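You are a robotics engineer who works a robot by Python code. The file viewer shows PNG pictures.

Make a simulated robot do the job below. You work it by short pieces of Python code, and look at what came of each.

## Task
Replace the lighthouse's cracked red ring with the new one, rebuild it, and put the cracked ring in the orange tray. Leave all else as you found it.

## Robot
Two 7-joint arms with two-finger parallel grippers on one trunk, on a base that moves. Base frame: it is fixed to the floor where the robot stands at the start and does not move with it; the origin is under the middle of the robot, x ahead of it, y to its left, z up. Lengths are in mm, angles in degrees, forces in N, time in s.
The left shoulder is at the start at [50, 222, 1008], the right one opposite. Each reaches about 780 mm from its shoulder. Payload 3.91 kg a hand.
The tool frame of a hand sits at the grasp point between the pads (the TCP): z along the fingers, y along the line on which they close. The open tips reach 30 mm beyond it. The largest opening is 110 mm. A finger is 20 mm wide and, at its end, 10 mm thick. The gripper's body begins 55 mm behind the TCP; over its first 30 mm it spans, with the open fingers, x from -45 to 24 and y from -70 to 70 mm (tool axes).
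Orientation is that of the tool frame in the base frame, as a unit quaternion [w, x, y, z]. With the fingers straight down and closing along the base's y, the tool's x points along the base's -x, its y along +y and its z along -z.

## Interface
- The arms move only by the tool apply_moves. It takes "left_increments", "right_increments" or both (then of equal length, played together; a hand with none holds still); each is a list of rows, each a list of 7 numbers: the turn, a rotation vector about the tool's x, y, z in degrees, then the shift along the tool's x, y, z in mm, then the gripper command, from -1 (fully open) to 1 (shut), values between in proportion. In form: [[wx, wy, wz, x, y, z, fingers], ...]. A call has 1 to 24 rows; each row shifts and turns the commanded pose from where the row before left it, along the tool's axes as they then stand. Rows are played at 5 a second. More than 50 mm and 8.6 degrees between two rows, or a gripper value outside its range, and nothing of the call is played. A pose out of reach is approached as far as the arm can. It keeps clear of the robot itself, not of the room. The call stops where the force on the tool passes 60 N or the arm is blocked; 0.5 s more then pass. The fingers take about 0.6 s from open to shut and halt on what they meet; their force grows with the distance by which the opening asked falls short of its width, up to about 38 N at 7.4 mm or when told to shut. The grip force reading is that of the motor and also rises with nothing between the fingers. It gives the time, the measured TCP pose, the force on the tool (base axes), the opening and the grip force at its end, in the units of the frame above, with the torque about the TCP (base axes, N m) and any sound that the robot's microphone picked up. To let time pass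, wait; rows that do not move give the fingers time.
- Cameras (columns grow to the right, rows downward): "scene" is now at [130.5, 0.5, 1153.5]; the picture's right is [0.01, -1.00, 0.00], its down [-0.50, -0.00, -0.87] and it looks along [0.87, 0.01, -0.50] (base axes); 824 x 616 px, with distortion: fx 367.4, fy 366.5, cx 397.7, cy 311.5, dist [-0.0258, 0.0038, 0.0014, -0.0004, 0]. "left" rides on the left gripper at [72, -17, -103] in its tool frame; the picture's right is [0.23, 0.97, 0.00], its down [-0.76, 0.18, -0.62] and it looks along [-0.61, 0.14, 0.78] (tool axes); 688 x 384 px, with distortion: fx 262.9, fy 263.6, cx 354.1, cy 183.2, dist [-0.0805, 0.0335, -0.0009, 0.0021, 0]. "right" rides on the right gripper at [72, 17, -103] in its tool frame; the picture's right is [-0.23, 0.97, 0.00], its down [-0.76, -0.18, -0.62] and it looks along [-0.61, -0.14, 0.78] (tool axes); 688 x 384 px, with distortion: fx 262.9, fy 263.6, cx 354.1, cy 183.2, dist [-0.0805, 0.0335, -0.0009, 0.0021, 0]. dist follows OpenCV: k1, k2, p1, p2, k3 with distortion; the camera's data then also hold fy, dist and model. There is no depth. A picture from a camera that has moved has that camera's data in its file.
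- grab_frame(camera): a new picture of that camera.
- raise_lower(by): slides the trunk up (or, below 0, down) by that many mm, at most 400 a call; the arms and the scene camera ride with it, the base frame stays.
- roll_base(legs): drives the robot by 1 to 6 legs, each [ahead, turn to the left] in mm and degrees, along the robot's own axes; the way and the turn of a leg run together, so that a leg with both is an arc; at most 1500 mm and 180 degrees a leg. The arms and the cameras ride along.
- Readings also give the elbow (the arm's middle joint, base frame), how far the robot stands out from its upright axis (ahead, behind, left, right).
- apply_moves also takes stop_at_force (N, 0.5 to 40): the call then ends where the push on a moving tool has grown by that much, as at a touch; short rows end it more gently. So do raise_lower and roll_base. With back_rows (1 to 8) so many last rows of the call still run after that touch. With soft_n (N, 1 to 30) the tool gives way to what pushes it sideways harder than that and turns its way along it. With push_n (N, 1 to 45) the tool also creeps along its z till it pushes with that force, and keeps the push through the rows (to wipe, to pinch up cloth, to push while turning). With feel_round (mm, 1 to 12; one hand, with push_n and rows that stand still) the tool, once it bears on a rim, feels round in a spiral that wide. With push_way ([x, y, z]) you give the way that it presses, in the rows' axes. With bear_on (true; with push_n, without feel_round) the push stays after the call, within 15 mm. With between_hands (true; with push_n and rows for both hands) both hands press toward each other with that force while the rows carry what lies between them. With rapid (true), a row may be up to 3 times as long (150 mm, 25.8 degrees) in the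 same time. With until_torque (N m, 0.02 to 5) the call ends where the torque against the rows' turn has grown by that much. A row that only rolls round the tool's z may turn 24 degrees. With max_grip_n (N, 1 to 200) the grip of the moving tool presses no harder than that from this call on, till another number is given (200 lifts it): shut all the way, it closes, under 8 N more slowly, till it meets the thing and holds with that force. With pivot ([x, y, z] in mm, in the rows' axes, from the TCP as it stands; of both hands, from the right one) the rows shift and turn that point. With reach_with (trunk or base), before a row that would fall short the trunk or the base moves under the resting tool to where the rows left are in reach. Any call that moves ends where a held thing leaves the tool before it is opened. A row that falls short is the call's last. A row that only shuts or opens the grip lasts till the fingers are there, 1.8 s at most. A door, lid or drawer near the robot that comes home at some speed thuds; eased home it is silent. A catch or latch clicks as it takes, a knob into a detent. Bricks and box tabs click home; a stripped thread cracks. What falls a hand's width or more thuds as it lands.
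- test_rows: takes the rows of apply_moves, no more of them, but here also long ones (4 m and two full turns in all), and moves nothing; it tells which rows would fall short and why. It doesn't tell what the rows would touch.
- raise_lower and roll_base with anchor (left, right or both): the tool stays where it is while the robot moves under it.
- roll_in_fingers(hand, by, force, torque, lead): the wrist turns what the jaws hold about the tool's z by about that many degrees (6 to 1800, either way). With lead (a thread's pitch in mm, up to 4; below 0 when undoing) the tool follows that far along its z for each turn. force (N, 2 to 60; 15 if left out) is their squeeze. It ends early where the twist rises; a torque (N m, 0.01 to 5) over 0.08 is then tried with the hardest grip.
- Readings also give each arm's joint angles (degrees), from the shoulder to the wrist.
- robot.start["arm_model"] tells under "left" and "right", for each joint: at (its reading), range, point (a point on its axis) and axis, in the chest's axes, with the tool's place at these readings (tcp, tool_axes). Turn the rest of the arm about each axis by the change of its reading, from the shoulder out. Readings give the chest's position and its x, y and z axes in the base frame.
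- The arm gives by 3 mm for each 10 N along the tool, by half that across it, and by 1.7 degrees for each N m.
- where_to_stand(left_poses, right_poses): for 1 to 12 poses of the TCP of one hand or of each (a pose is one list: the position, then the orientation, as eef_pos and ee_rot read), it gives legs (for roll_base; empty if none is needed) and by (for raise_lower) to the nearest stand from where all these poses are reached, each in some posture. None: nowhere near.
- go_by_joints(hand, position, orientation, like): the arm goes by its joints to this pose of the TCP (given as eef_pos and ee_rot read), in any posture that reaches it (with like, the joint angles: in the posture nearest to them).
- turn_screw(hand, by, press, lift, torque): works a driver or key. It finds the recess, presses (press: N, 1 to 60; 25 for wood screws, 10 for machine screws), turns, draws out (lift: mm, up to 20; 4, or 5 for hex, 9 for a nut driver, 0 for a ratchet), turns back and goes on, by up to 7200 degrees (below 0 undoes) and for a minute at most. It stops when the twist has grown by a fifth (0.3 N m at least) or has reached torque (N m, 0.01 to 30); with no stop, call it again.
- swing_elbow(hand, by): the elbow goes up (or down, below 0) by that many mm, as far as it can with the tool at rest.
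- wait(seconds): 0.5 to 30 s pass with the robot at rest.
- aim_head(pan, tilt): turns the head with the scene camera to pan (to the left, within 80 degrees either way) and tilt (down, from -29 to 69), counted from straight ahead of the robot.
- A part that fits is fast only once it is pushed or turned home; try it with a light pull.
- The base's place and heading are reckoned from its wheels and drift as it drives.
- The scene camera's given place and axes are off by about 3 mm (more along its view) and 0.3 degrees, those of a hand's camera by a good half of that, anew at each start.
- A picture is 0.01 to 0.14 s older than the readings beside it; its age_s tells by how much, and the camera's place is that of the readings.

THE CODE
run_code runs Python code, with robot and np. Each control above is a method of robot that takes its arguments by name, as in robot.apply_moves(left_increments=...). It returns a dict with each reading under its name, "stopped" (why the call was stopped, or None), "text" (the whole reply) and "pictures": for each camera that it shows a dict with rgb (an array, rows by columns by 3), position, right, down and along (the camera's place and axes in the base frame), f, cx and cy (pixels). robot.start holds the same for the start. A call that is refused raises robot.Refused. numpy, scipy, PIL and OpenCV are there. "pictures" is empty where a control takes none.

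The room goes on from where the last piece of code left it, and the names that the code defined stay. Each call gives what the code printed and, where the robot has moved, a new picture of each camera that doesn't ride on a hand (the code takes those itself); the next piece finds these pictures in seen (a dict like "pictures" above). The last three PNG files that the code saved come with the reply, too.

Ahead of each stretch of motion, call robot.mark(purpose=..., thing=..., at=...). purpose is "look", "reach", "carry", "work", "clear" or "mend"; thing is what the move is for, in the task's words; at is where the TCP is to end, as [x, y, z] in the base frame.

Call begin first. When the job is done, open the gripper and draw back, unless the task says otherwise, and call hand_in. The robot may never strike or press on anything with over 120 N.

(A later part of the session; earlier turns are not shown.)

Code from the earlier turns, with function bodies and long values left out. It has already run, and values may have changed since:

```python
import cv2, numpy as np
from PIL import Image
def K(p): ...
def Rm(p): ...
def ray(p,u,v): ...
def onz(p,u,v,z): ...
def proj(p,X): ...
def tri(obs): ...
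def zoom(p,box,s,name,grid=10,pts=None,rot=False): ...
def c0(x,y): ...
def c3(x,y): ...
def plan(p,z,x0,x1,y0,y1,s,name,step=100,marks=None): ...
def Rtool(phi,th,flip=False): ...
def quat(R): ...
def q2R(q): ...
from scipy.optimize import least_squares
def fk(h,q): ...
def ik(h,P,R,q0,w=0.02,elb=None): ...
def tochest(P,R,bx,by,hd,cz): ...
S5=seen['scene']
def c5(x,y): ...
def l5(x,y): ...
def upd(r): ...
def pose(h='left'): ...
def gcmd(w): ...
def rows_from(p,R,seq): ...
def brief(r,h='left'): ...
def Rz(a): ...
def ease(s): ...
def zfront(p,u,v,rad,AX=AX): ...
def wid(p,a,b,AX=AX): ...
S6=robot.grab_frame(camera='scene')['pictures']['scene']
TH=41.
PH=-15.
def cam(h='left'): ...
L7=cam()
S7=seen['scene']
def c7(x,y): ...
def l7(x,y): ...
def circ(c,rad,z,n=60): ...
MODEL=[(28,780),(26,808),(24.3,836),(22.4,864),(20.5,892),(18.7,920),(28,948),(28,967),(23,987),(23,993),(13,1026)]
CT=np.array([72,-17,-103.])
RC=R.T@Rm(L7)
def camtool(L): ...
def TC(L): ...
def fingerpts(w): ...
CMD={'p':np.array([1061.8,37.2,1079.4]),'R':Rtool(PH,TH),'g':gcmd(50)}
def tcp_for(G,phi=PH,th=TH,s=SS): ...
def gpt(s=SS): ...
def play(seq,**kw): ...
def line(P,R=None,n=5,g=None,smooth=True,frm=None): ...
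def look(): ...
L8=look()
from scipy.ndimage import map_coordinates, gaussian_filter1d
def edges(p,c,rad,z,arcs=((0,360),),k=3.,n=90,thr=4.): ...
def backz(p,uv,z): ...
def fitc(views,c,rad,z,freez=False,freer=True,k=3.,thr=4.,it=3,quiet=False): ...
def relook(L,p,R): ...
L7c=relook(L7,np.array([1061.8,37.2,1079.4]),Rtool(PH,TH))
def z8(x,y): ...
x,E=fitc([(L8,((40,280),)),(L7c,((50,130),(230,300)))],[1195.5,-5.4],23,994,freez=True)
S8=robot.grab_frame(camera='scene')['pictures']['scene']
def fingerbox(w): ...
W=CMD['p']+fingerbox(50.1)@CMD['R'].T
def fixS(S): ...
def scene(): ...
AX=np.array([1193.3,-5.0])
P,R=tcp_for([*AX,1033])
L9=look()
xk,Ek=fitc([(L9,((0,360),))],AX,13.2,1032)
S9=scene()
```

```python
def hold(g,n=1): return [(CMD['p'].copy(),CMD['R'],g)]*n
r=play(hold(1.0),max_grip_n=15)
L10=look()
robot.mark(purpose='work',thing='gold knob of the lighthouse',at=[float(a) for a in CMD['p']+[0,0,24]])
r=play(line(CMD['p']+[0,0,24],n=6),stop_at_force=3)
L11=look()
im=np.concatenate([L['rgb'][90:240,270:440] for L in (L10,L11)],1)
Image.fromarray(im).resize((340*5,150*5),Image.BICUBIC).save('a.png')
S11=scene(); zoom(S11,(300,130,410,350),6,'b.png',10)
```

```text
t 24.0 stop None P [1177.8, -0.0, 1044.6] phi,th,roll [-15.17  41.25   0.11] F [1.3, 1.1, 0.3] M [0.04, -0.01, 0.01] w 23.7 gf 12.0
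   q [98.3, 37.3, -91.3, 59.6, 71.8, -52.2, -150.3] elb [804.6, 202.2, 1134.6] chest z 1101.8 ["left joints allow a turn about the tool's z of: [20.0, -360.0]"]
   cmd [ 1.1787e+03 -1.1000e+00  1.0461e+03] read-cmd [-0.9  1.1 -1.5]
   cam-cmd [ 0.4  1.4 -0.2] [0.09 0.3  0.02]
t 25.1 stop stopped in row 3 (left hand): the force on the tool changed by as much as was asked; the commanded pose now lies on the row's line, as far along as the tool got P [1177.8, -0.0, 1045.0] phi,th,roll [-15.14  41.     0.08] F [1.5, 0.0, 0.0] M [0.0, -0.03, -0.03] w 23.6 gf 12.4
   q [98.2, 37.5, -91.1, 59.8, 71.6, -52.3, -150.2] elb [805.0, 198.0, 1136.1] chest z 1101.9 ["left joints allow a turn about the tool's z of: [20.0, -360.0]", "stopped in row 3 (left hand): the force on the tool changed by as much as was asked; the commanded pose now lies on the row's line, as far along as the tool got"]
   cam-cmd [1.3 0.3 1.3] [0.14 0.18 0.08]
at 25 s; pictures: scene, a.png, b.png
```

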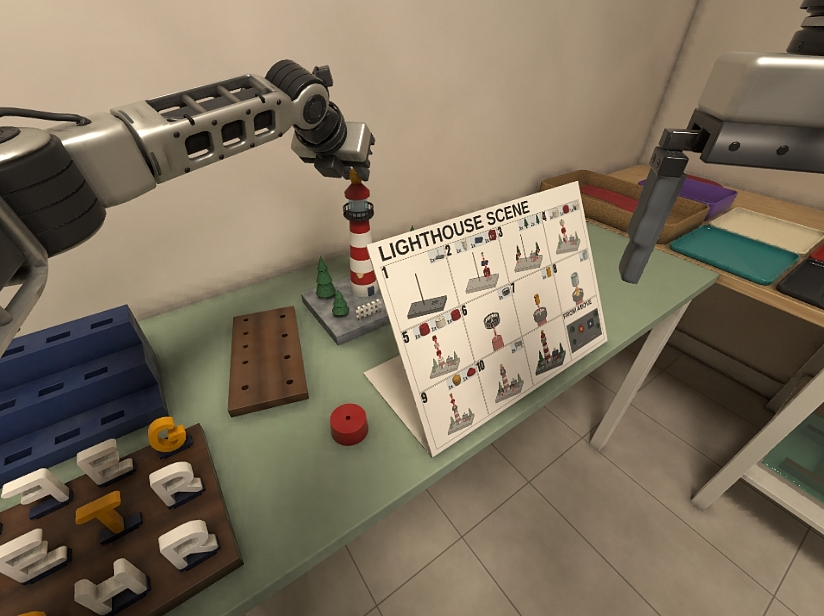

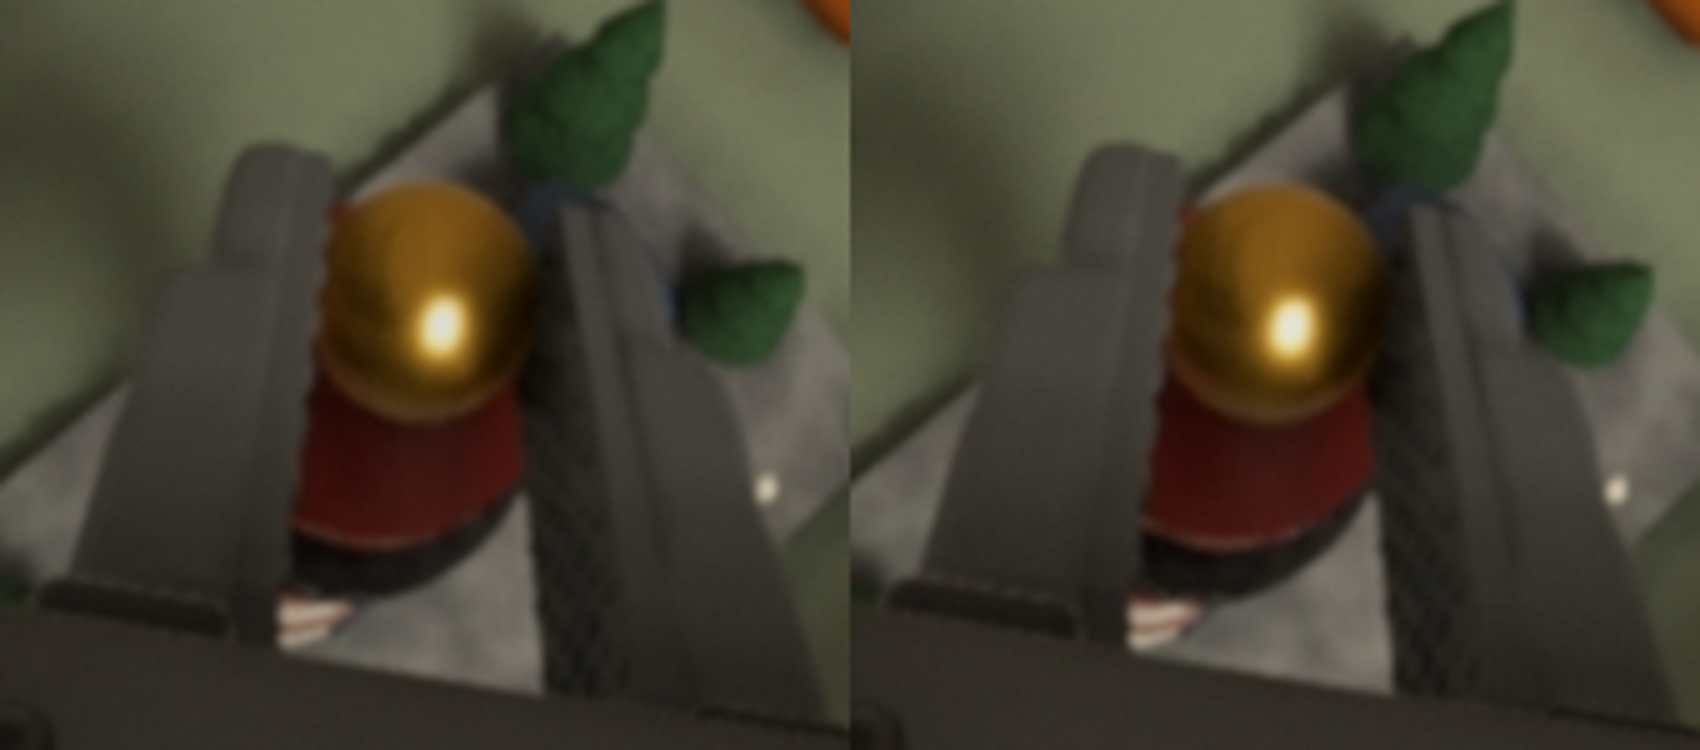

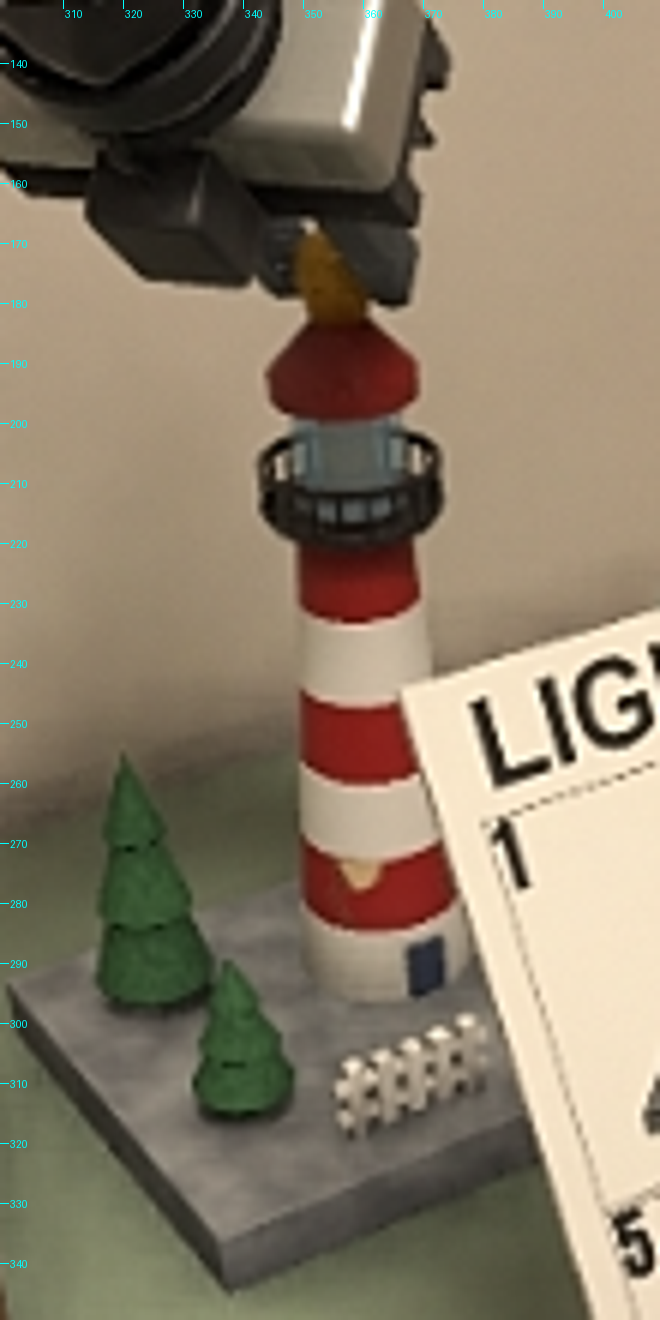

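```python
CMD['p'],CMD['R']=tcp_for([*AX,1033])
import re
def play(seq,**kw):
    for i in range(0,len(seq),24):
        part=seq[i:i+24]
        r=upd(robot.apply_moves(left_increments=rows_from(CMD['p'],CMD['R'],part),**kw))
        if r['stopped']:
            pm=(pose()[0]+camtool(cam())[0])/2
            prev=CMD['p'];best=None
            for P2,R2,g in part:
                d=np.array(P2)-prev; t=np.clip((pm-prev)@d/max(d@d,1e-9),0,1); q=prev+t*d; e=np.linalg.norm(q-pm)
                if best is None or e<best[0]: best=(e,q,R2,g)
                prev=np.array(P2)
            CMD['p'],CMD['R'],CMD['g']=best[1:]; brief(r); print('   STOPPED cmd',CMD['p'].round(1)); return r
        CMD['p'],CMD['R'],CMD['g']=np.array(part[-1][0],float),part[-1][1],part[-1][2]
    brief(r); print('   cmd',CMD['p'].round(1),'read-cmd',(pose()[0]-CMD['p']).round(1)); return r
np.set_printoptions(suppress=True)
def brief(r,h='left'):
    R=q2R(r[h+'_ee_rot']);z=R[:,2]
    ex=[l for l in r['text'].split('\n') if not any(l.startswith(k) for k in ('t:','left_','right_','trunk','robot x','stands','chest','head','left joints allow','stopped'))]
    print('t',r['t'],'stop',r['stopped'],'P',r[h+'_eef_pos'],np.round([np.degrees(np.arctan2(z[1],z[0])),np.degrees(np.arcsin(-z[2])),np.degrees(np.arcsin(R[2,1]))],1),'F',r[h+'_force'],'M',r[h+'_moment'],'w',r[h+'_grip_width'],'gf',r[h+'_gripper_force'],'q',np.round(r[h+'_joint angles']),'elb',np.round(r[h+'_elbow']),ex)
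sq=line(CMD['p']+[0,0,5],n=5,smooth=False); sq+=[sq[-1]]*3
r=play(sq)
L12=look()
im=np.concatenate([L['rgb'][90:240,270:440] for L in (L11,L12)],1)
Image.fromarray(im).resize((340*5,150*5),Image.BICUBIC).save('a.png')
S12=scene()
im=np.concatenate([L['rgb'][150:350,295:400] for L in (S11,S12)],1)
Image.fromarray(im).resize((210*6,200*6),Image.BICUBIC).save('b.png')
```

```text
t 26.7 stop None P [1179.6, 0.4, 1047.1] [-15.1  41.5   0. ] F [0.7, 0.4, -8.2] M [-0.01, 0.16, 0.02] w 23.7 gf 12.5 q [  98.   37.  -91.   59.   72.  -53. -151.] elb [ 803.  198. 1139.] []
   cmd [1178.7   -1.1 1051.1] read-cmd [ 0.9  1.5 -4. ]
   cam-cmd [ 1.2  0.4 -2.8] [0.15 0.51 0.04]
at 27 s; pictures: scene, a.png, b.png
```

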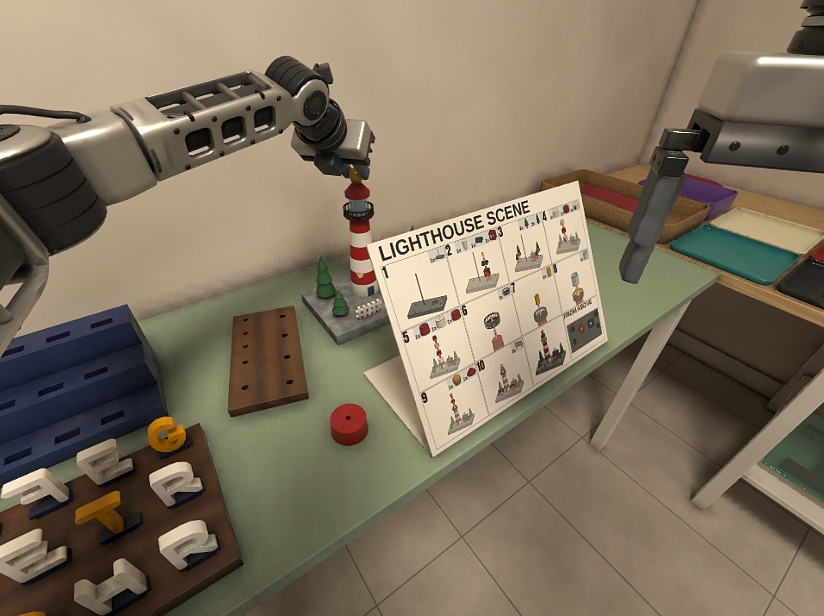

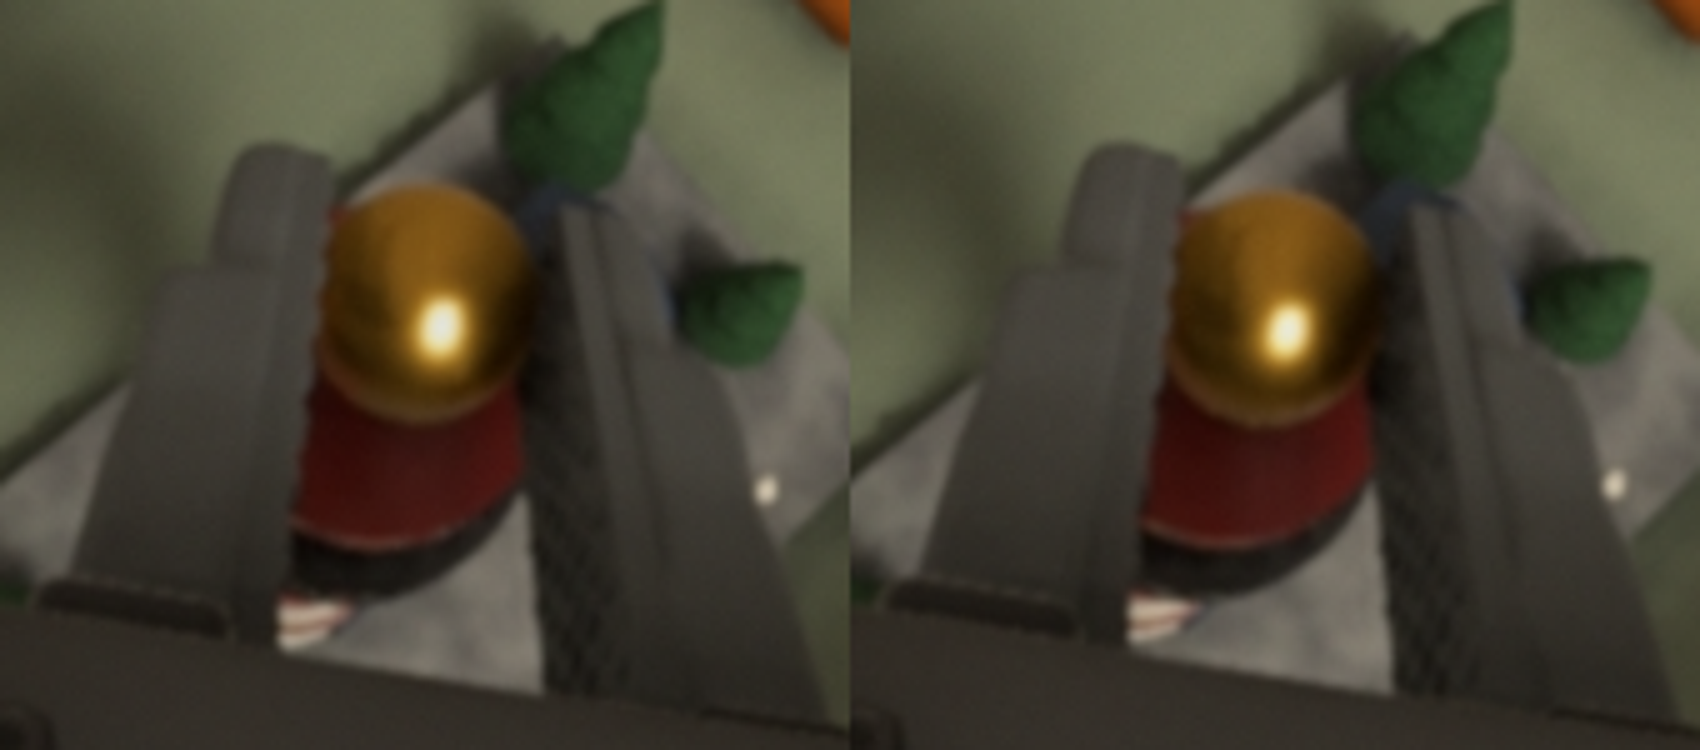

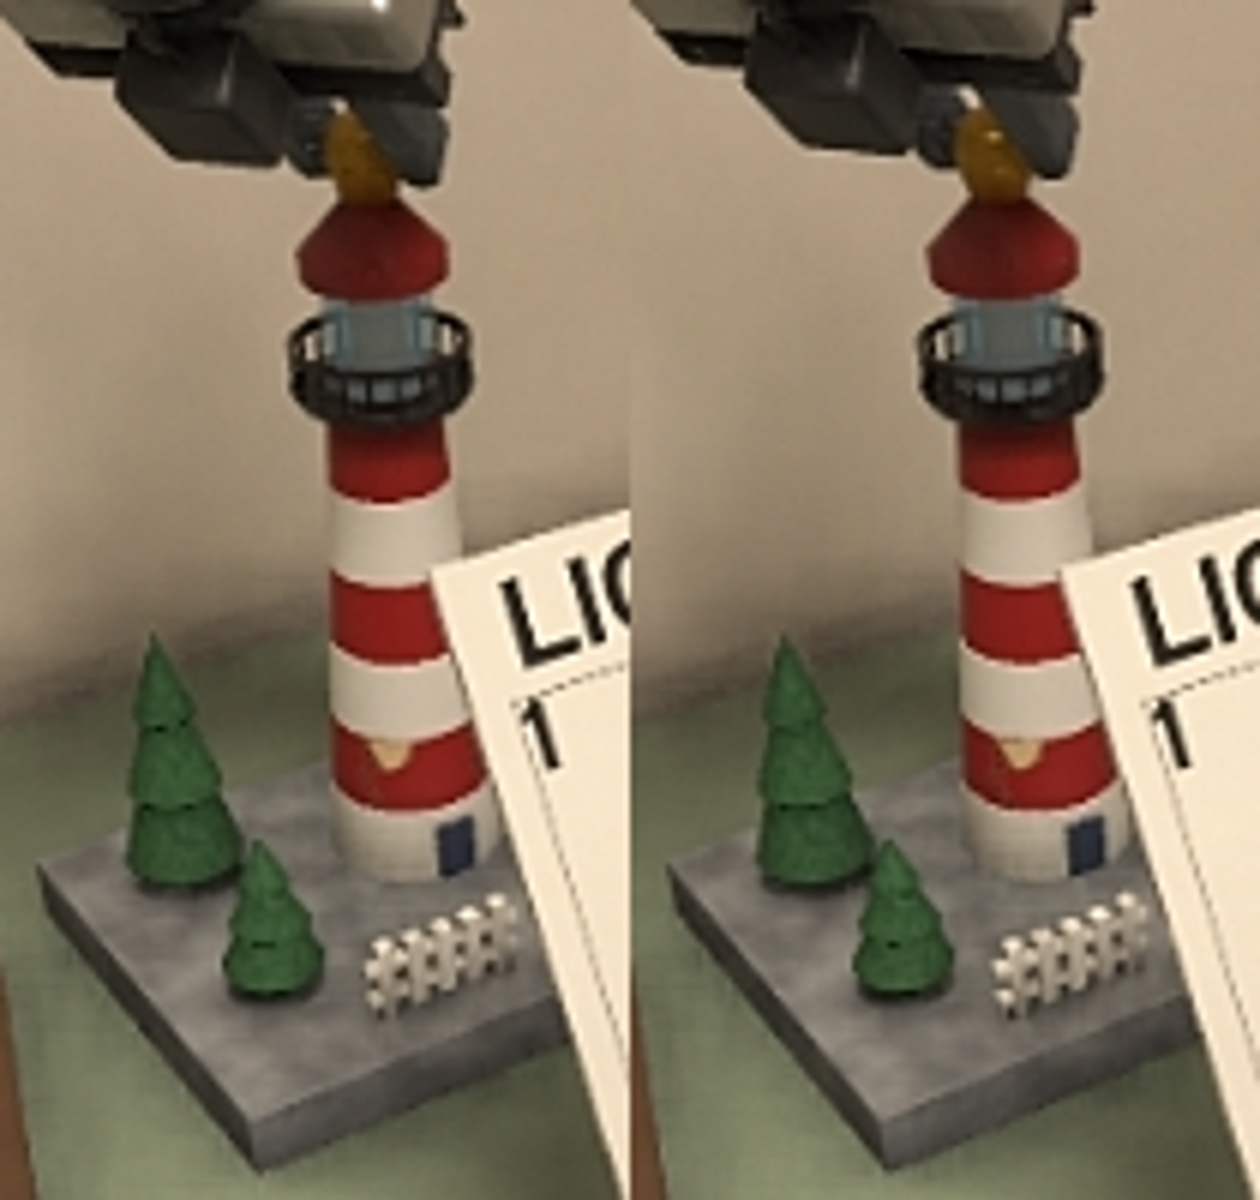

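```python
sq=hold(1.0,2)+line(CMD['p']+[0,0,5],n=5,smooth=False); sq+=[sq[-1]]*3
r=play(sq,max_grip_n=30)
L13=look()
def pair(Ls,box,s,name):
    x0,y0,x1,y1=box
    im=np.concatenate([L['rgb'][y0:y1,x0:x1] for L in Ls],1)
    Image.fromarray(im).resize((int(im.shape[1]*s),int(im.shape[0]*s)),Image.BICUBIC).save(name)
pair((L12,L13),(270,90,440,240),5,'a.png')
S13=scene(); pair((S12,S13),(295,150,400,350),6,'b.png')
```

```text
t 28.8 stop None P [1180.4, -0.4, 1048.8] [-15.1  42.1  -0.1] F [-2.7, 0.2, -18.2] M [0.06, 0.3, -0.02] w 23.9 gf 28.9 q [  99.   37.  -91.   59.   72.  -54. -151.] elb [ 805.  198. 1140.] []
   cmd [1178.7   -1.1 1056.1] read-cmd [ 1.7  0.7 -7.3]
   cam-cmd [ 1.1  0.9 -7.4] [ 0.45  0.93 -0.04]
at 29 s; pictures: scene, a.png, b.png
```

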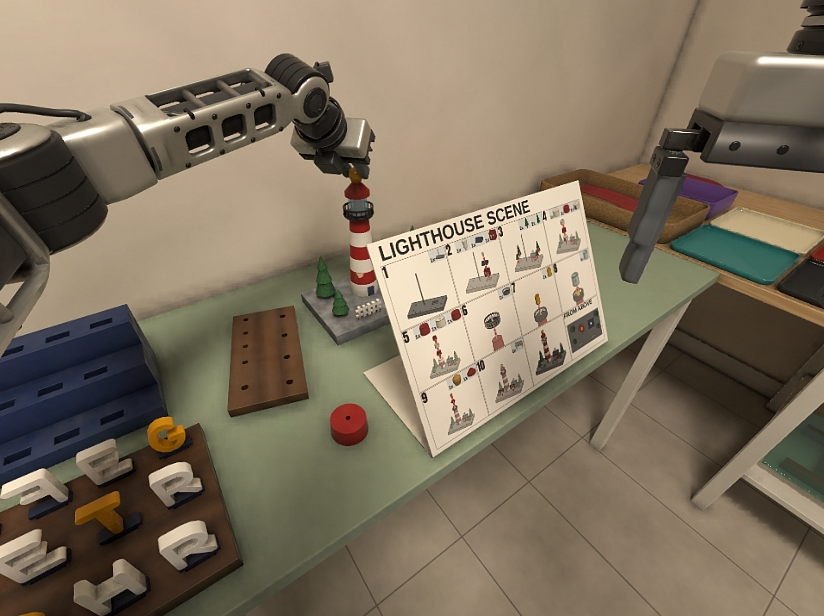

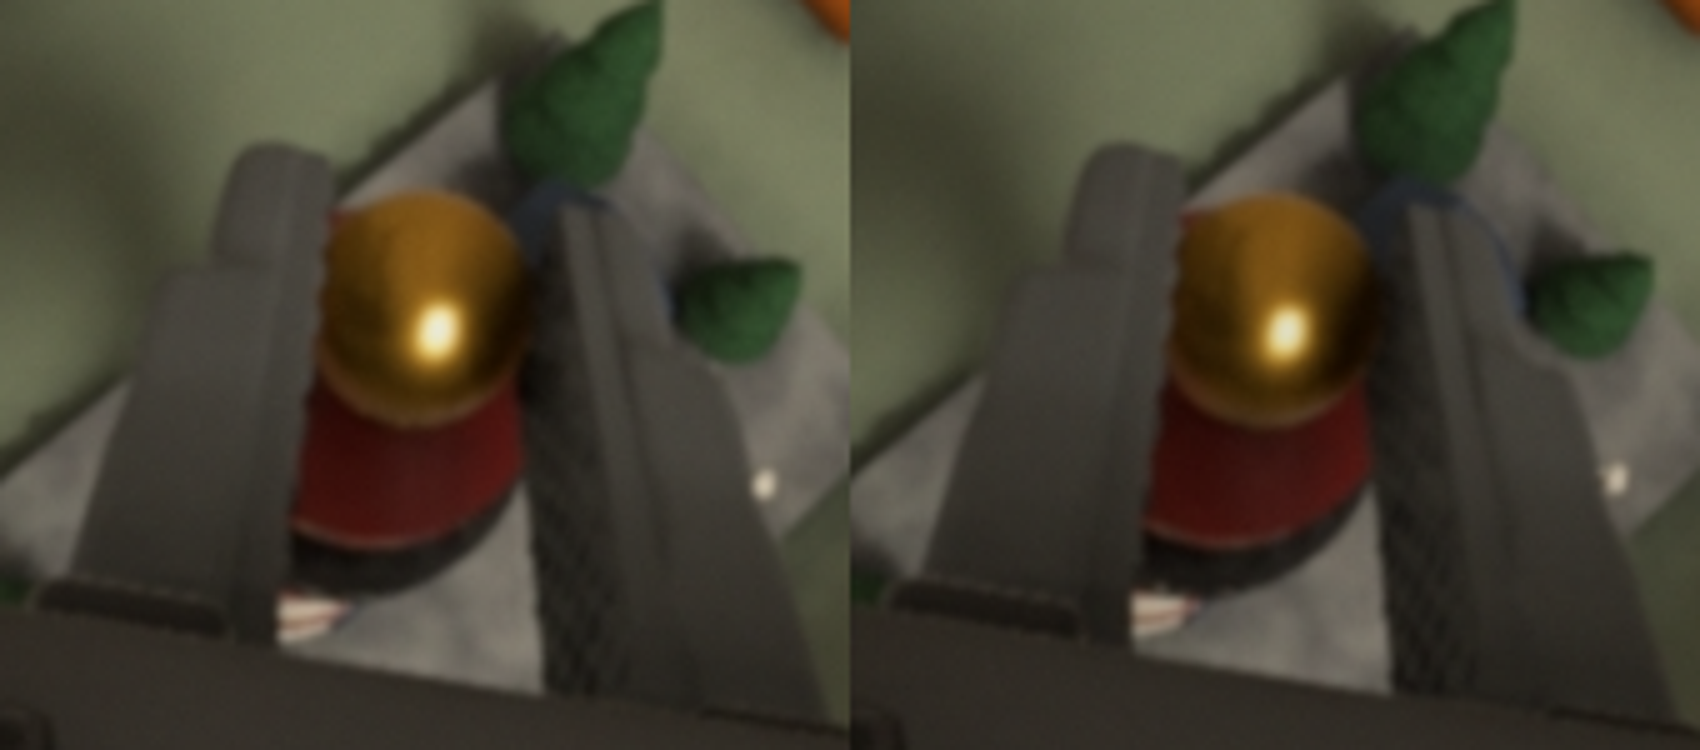

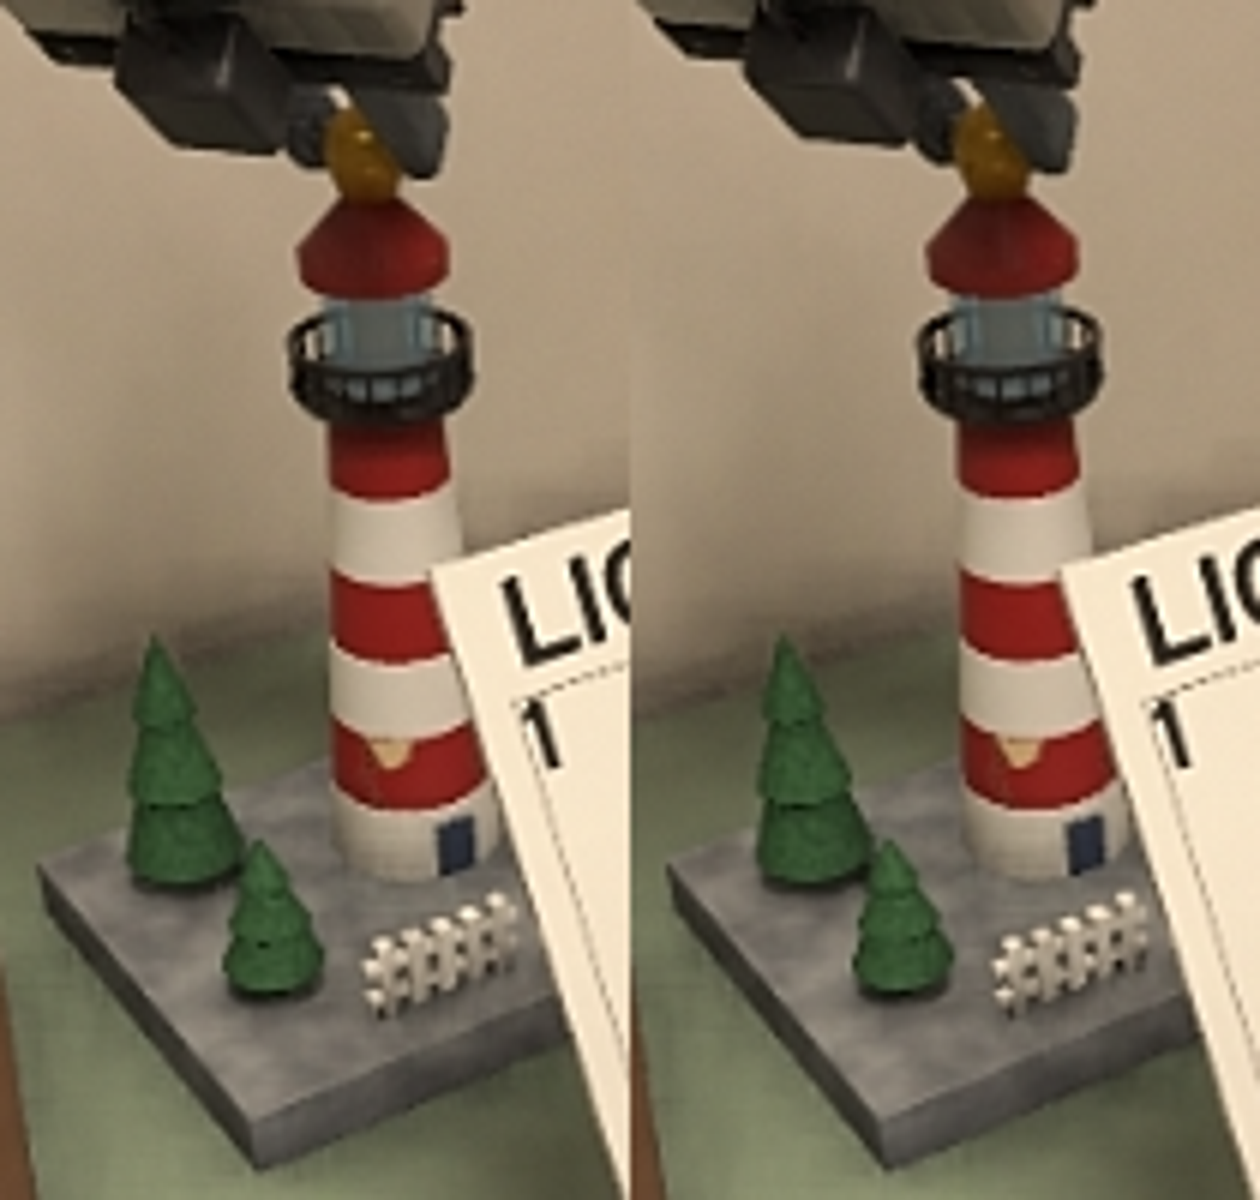

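```python
R13=cam('right'); zoom(R13,(0,0,688,384),2,'a.png',50)
Ss=[robot.grab_frame(camera='scene')['pictures']['scene'] for _ in range(4)]
TL=np.array([943,-47,1022.]);BL=np.array([819,-137,763.]);BR=np.array([1062,-471,765.])
def rect(p,cs,W=1600,H=1170):
    src=np.float32(cs); und=cv2.undistortPoints(src.reshape(-1,1,2),K(p),np.array(p['dist']),P=K(p))[:,0]
    img=cv2.undistort(np.ascontiguousarray(p['rgb']),K(p),np.array(p['dist']))
    Hm=cv2.getPerspectiveTransform(np.float32(und),np.float32([[0,0],[W,0],[W,H],[0,H]]))
    return cv2.warpPerspective(img,Hm,(W,H),flags=cv2.INTER_CUBIC)
A=dict(Ss[0]);A['rgb']=np.mean([s['rgb'] for s in Ss],0).astype('u1')
a=rect(A,[(367,243.5),(578,181),(608,342),(432,455)])
b=rect(S5,[(371,312.5),(561,236),(589.5,378),(429,492.5)])
Image.fromarray(a).save('b.png')
Image.fromarray(np.concatenate([a[760:1170,0:430],b[760:1170,0:430]],1)).resize((1720,820),Image.BICUBIC).save('c.png')
```

```text
at 29 s; pictures: a.png, b.png, c.png
```

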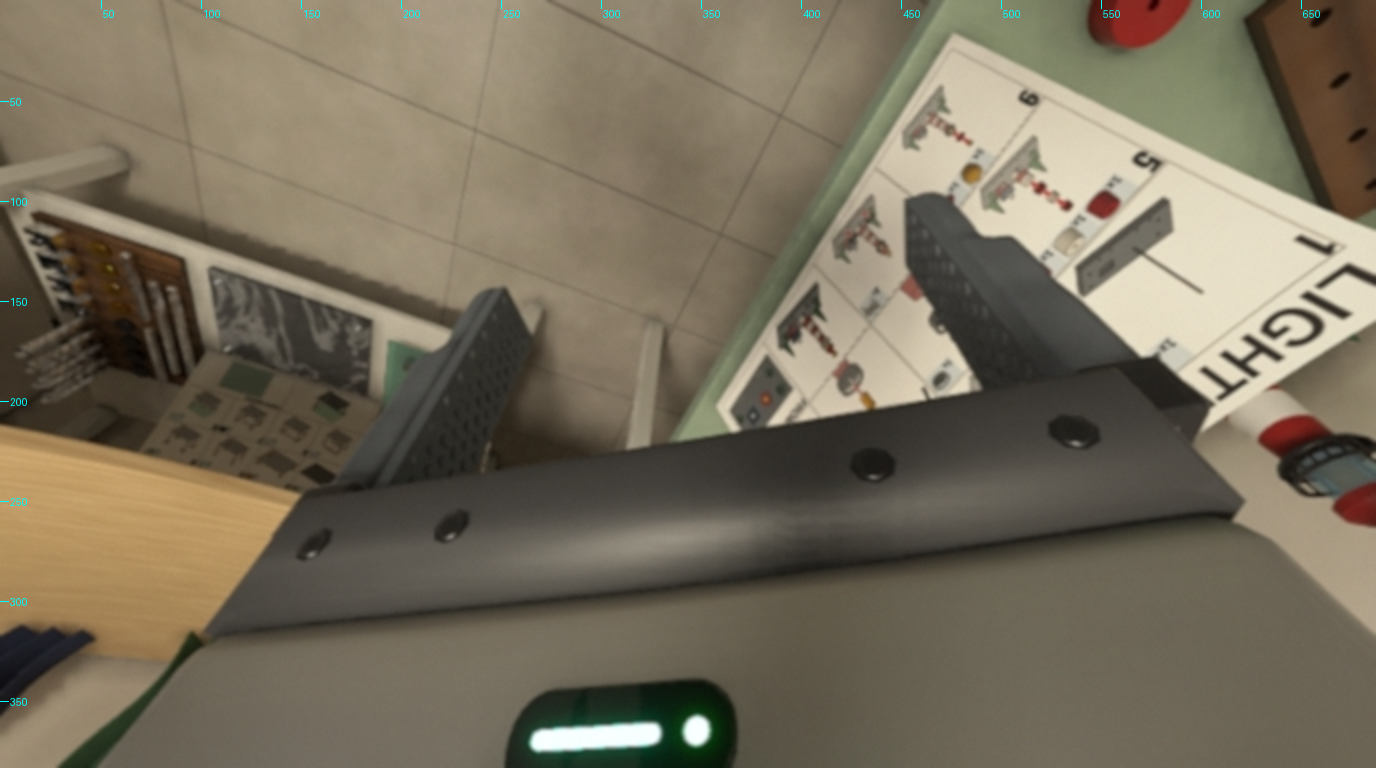

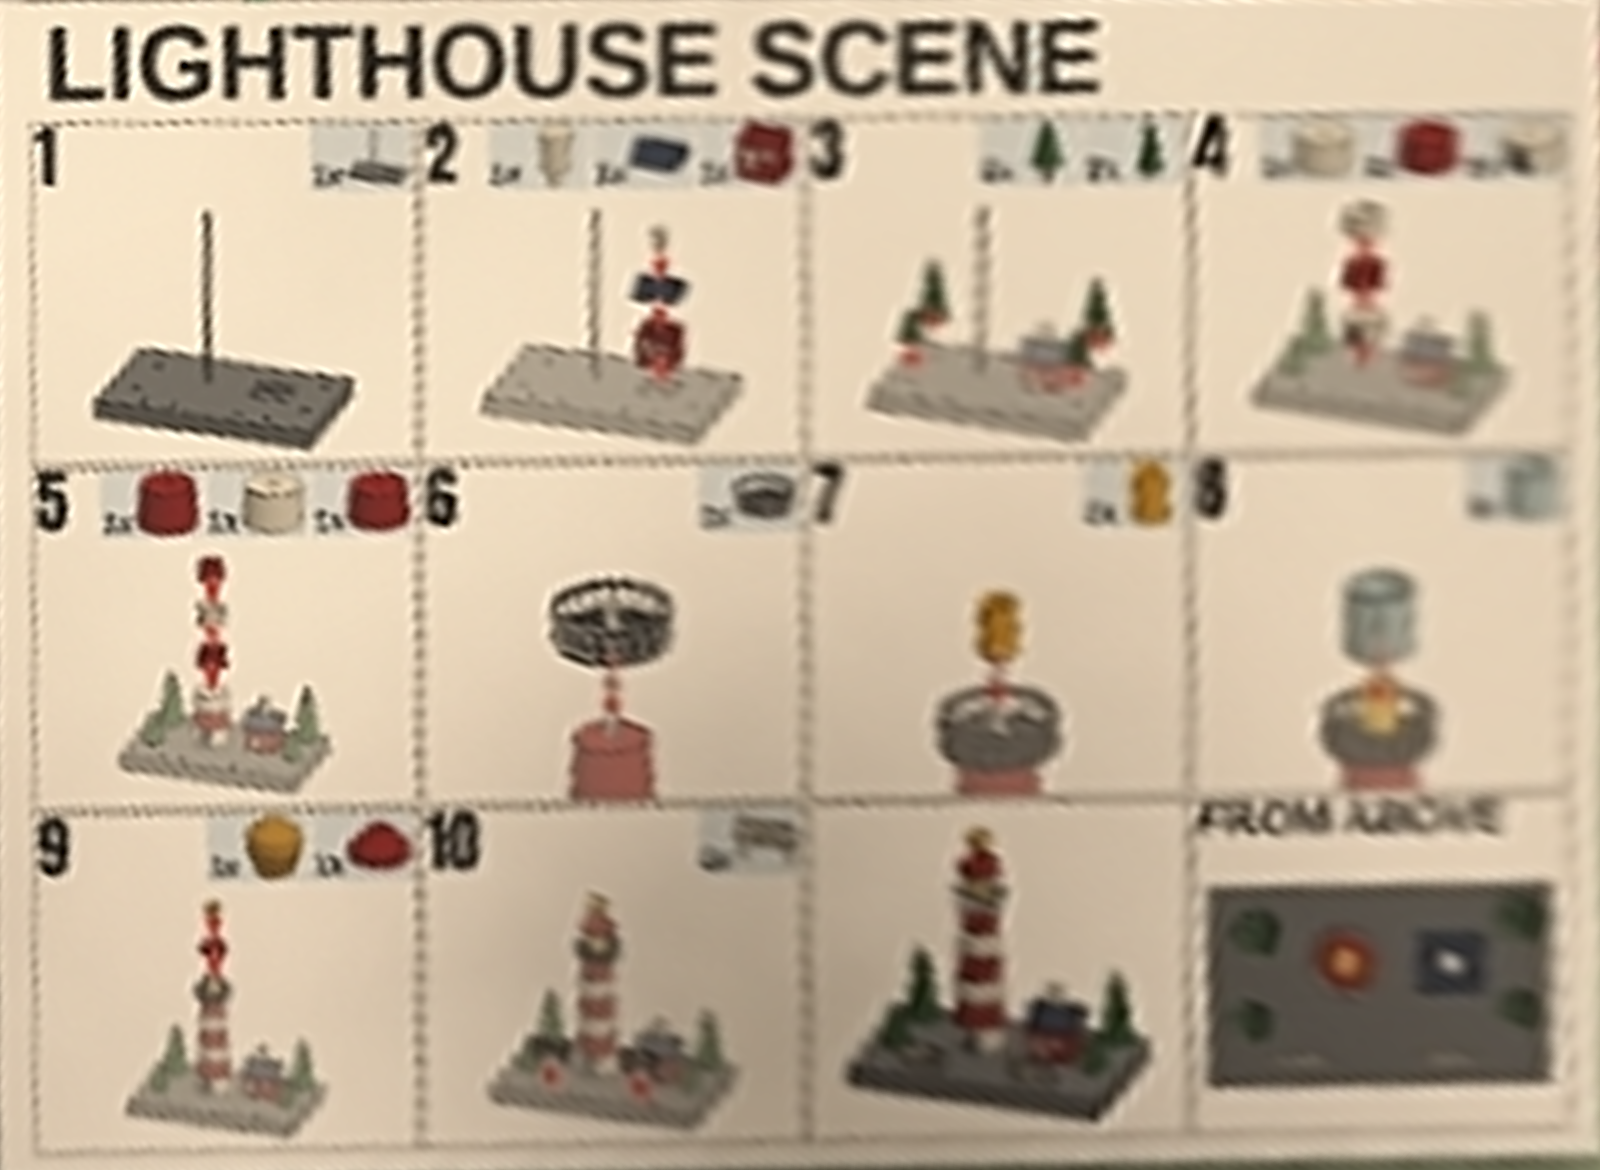

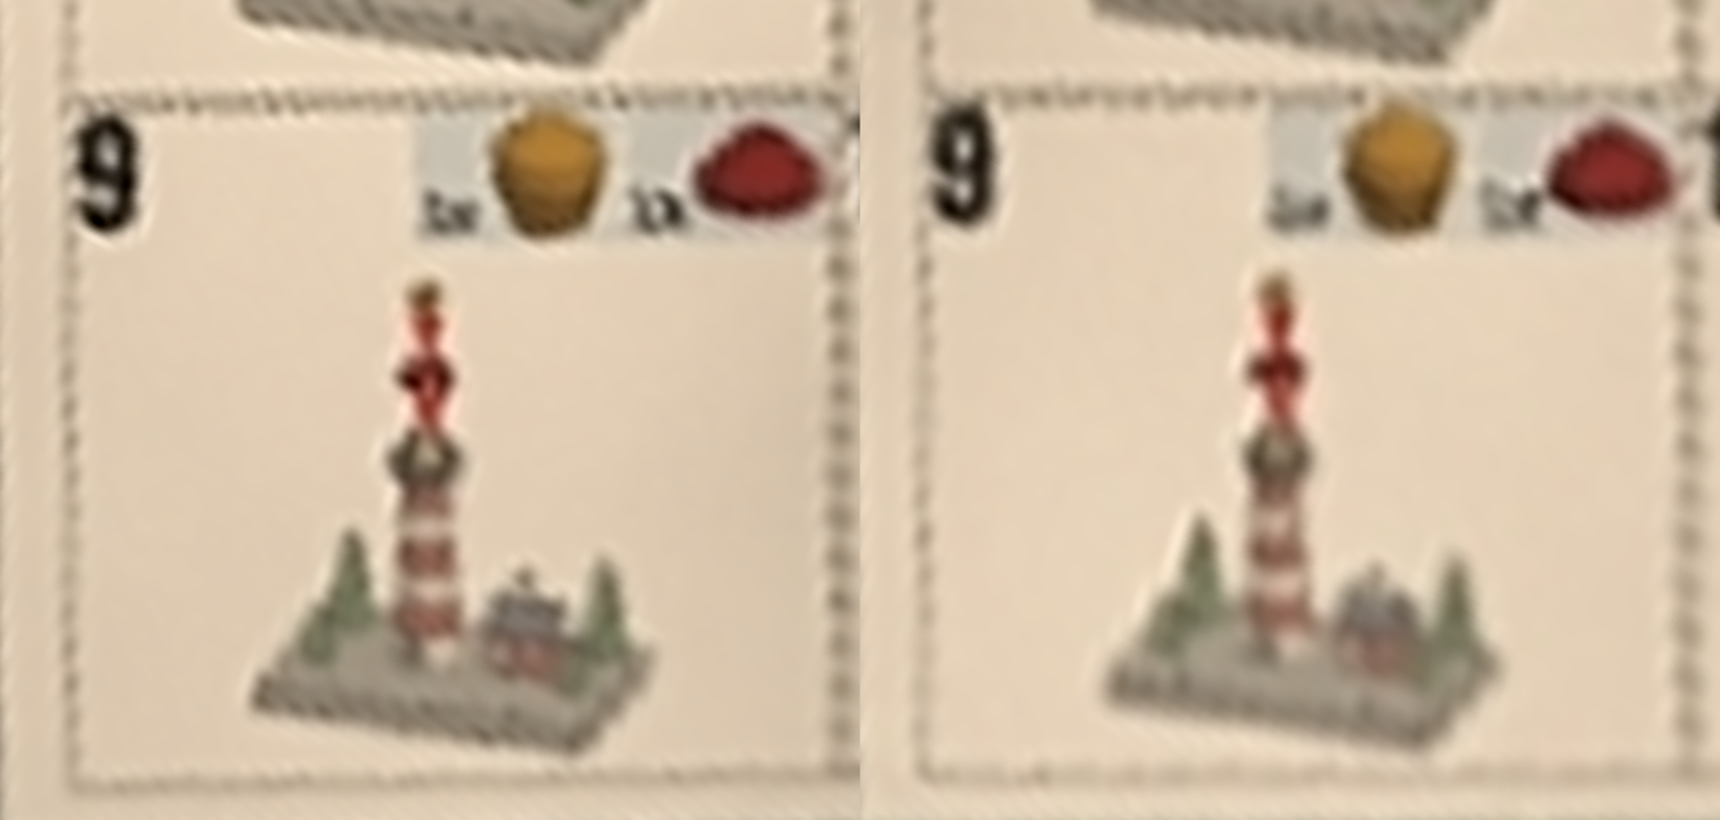

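```python
sq=line(CMD['p']+[0.4,0,4],n=4,smooth=False); sq+=[sq[-1]]*3
r=play(sq,max_grip_n=38)
L14=look()
pair((L13,L14),(270,90,440,240),5,'a.png')
S14=scene(); pair((S13,S14),(295,150,400,350),6,'b.png')
```

```text
t 30.3 stop None P [1181.0, -0.8, 1047.8] [-15.5  42.    0.2] F [-0.2, -2.1, -21.4] M [0.04, 0.35, -0.07] w 23.4 gf 37.6 q [  99.   37.  -90.   59.   73.  -54. -152.] elb [ 805.  198. 1140.] []
   cmd [1179.1   -1.1 1060.1] read-cmd [  1.9   0.3 -12.3]
   cam-cmd [  1.2   1.  -10.4] [ 0.13  1.09 -0.15]
at 30 s; pictures: scene, a.png, b.png
```

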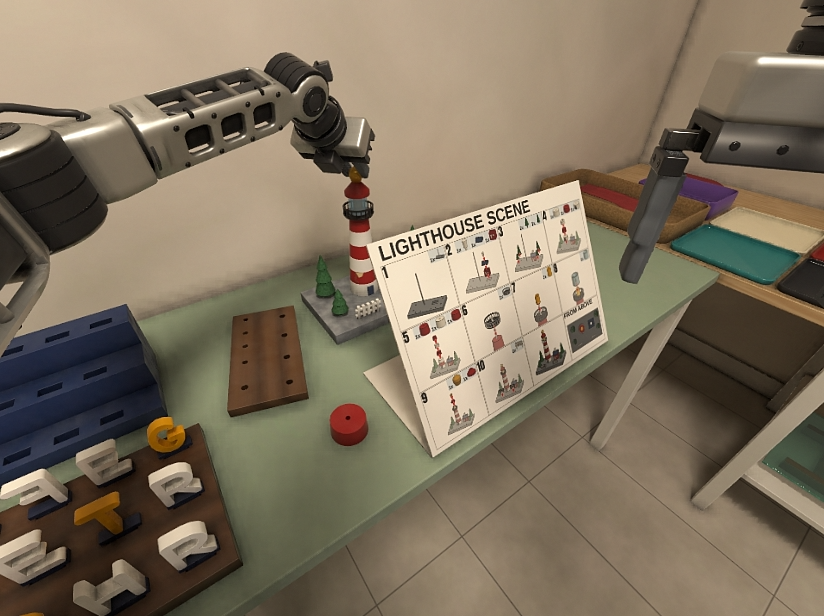

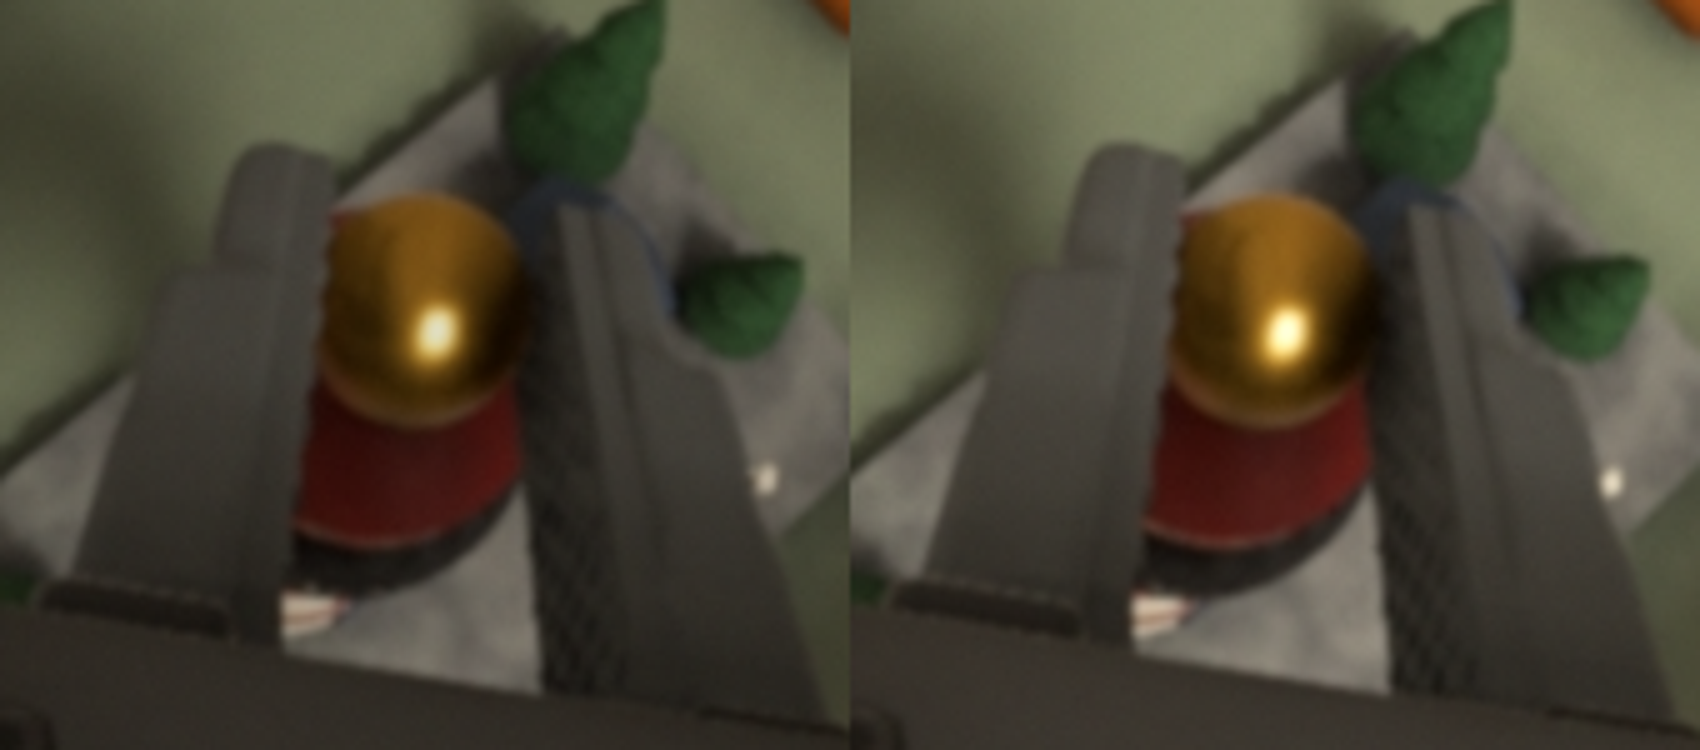

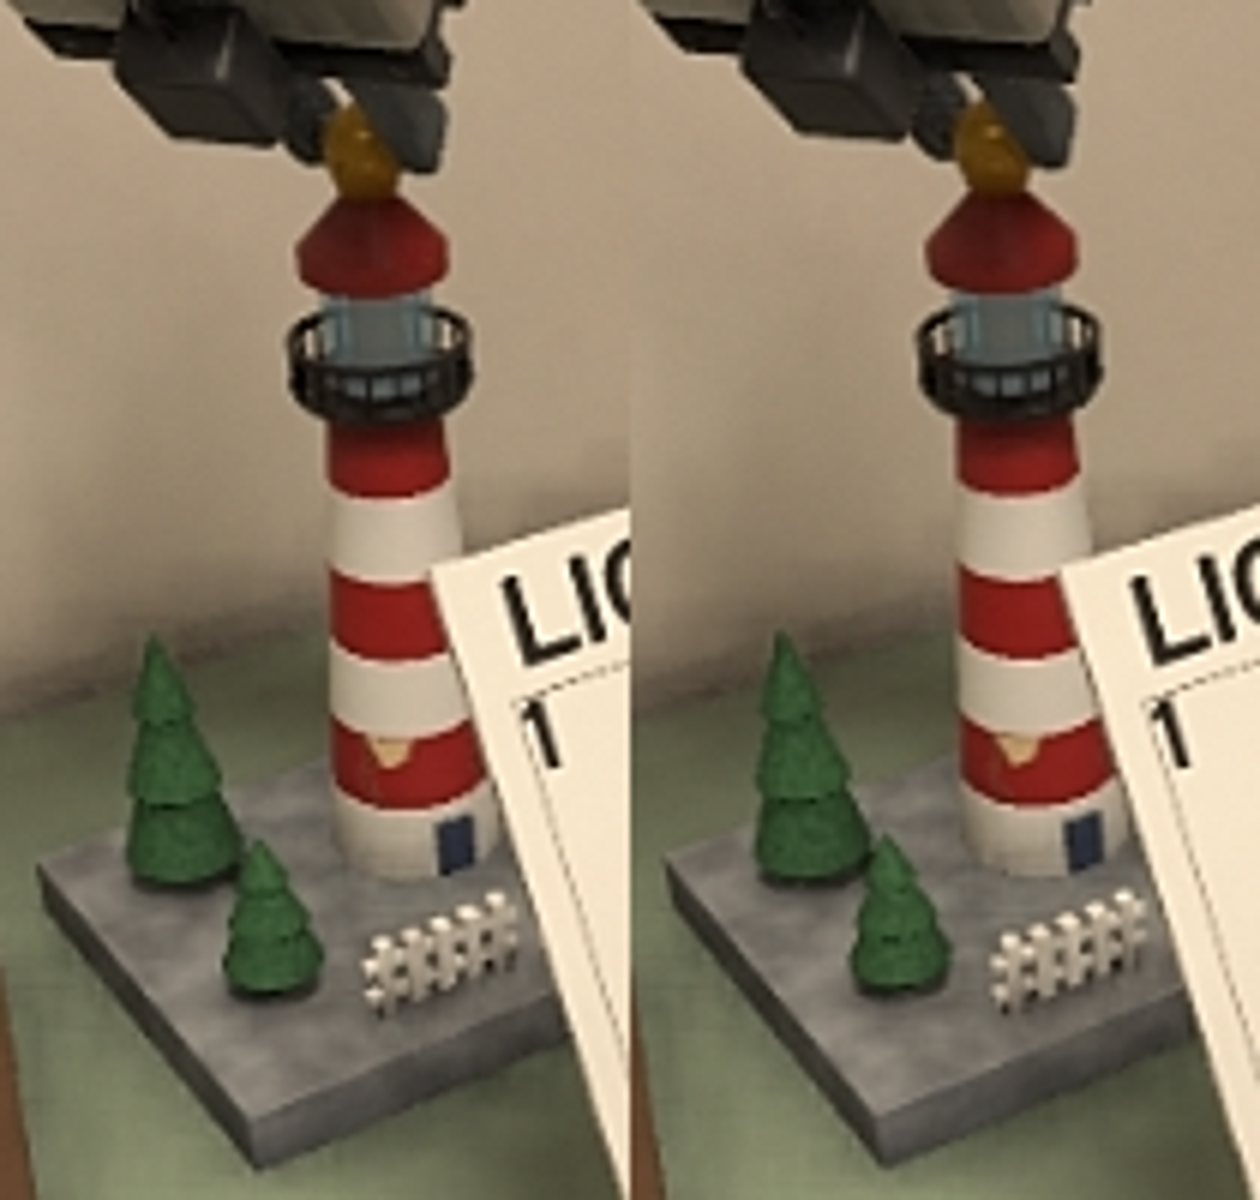

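```python
G0=np.array([1193.6,-5.0,1039.])
sq=line(tcp_for(G0)[0],n=4); sq+=[sq[-1]]*2
r=play(sq)
def twist(G,ph0,ph1,n,g=1.0,dz=0):
    return [(*tcp_for(G+[0,0,dz*i/n],ph0+(ph1-ph0)*i/n),g) for i in range(1,n+1)]
sq=twist(G0,-15,-3,6); sq+=[sq[-1]]*2
r=play(sq,until_torque=0.3)
L15=look()
pair((L14,L15),(270,90,440,240),5,'a.png')
S15=scene(); pair((S12,S15),(295,150,400,350),6,'b.png')
```

```text
t 31.6 stop None P [1180.9, 1.1, 1048.5] [-15.2  41.4   0.1] F [1.6, 0.9, -11.2] M [0.06, 0.15, -0.03] w 23.4 gf 37.7 q [  98.   38.  -90.   60.   72.  -53. -151.] elb [ 807.  198. 1139.] []
   cmd [1179.    -1.1 1052.1] read-cmd [ 1.9  2.2 -3.6]
t 34.1 stop None P [1179.3, -1.9, 1049.1] [-3.3 41.1  0. ] F [0.2, 1.5, -8.8] M [0.03, 0.17, -0.13] w 23.3 gf 38.3 q [ 100.   34.  -93.   60.   62.  -59. -133.] elb [ 810.  180. 1141.] []
   cmd [1178.5   -4.2 1052.1] read-cmd [ 0.8  2.3 -3. ]
   cam-cmd [ 0.3  2.  -2.4] [0.11 0.04 0.02]
at 34 s; pictures: scene, a.png, b.png
```

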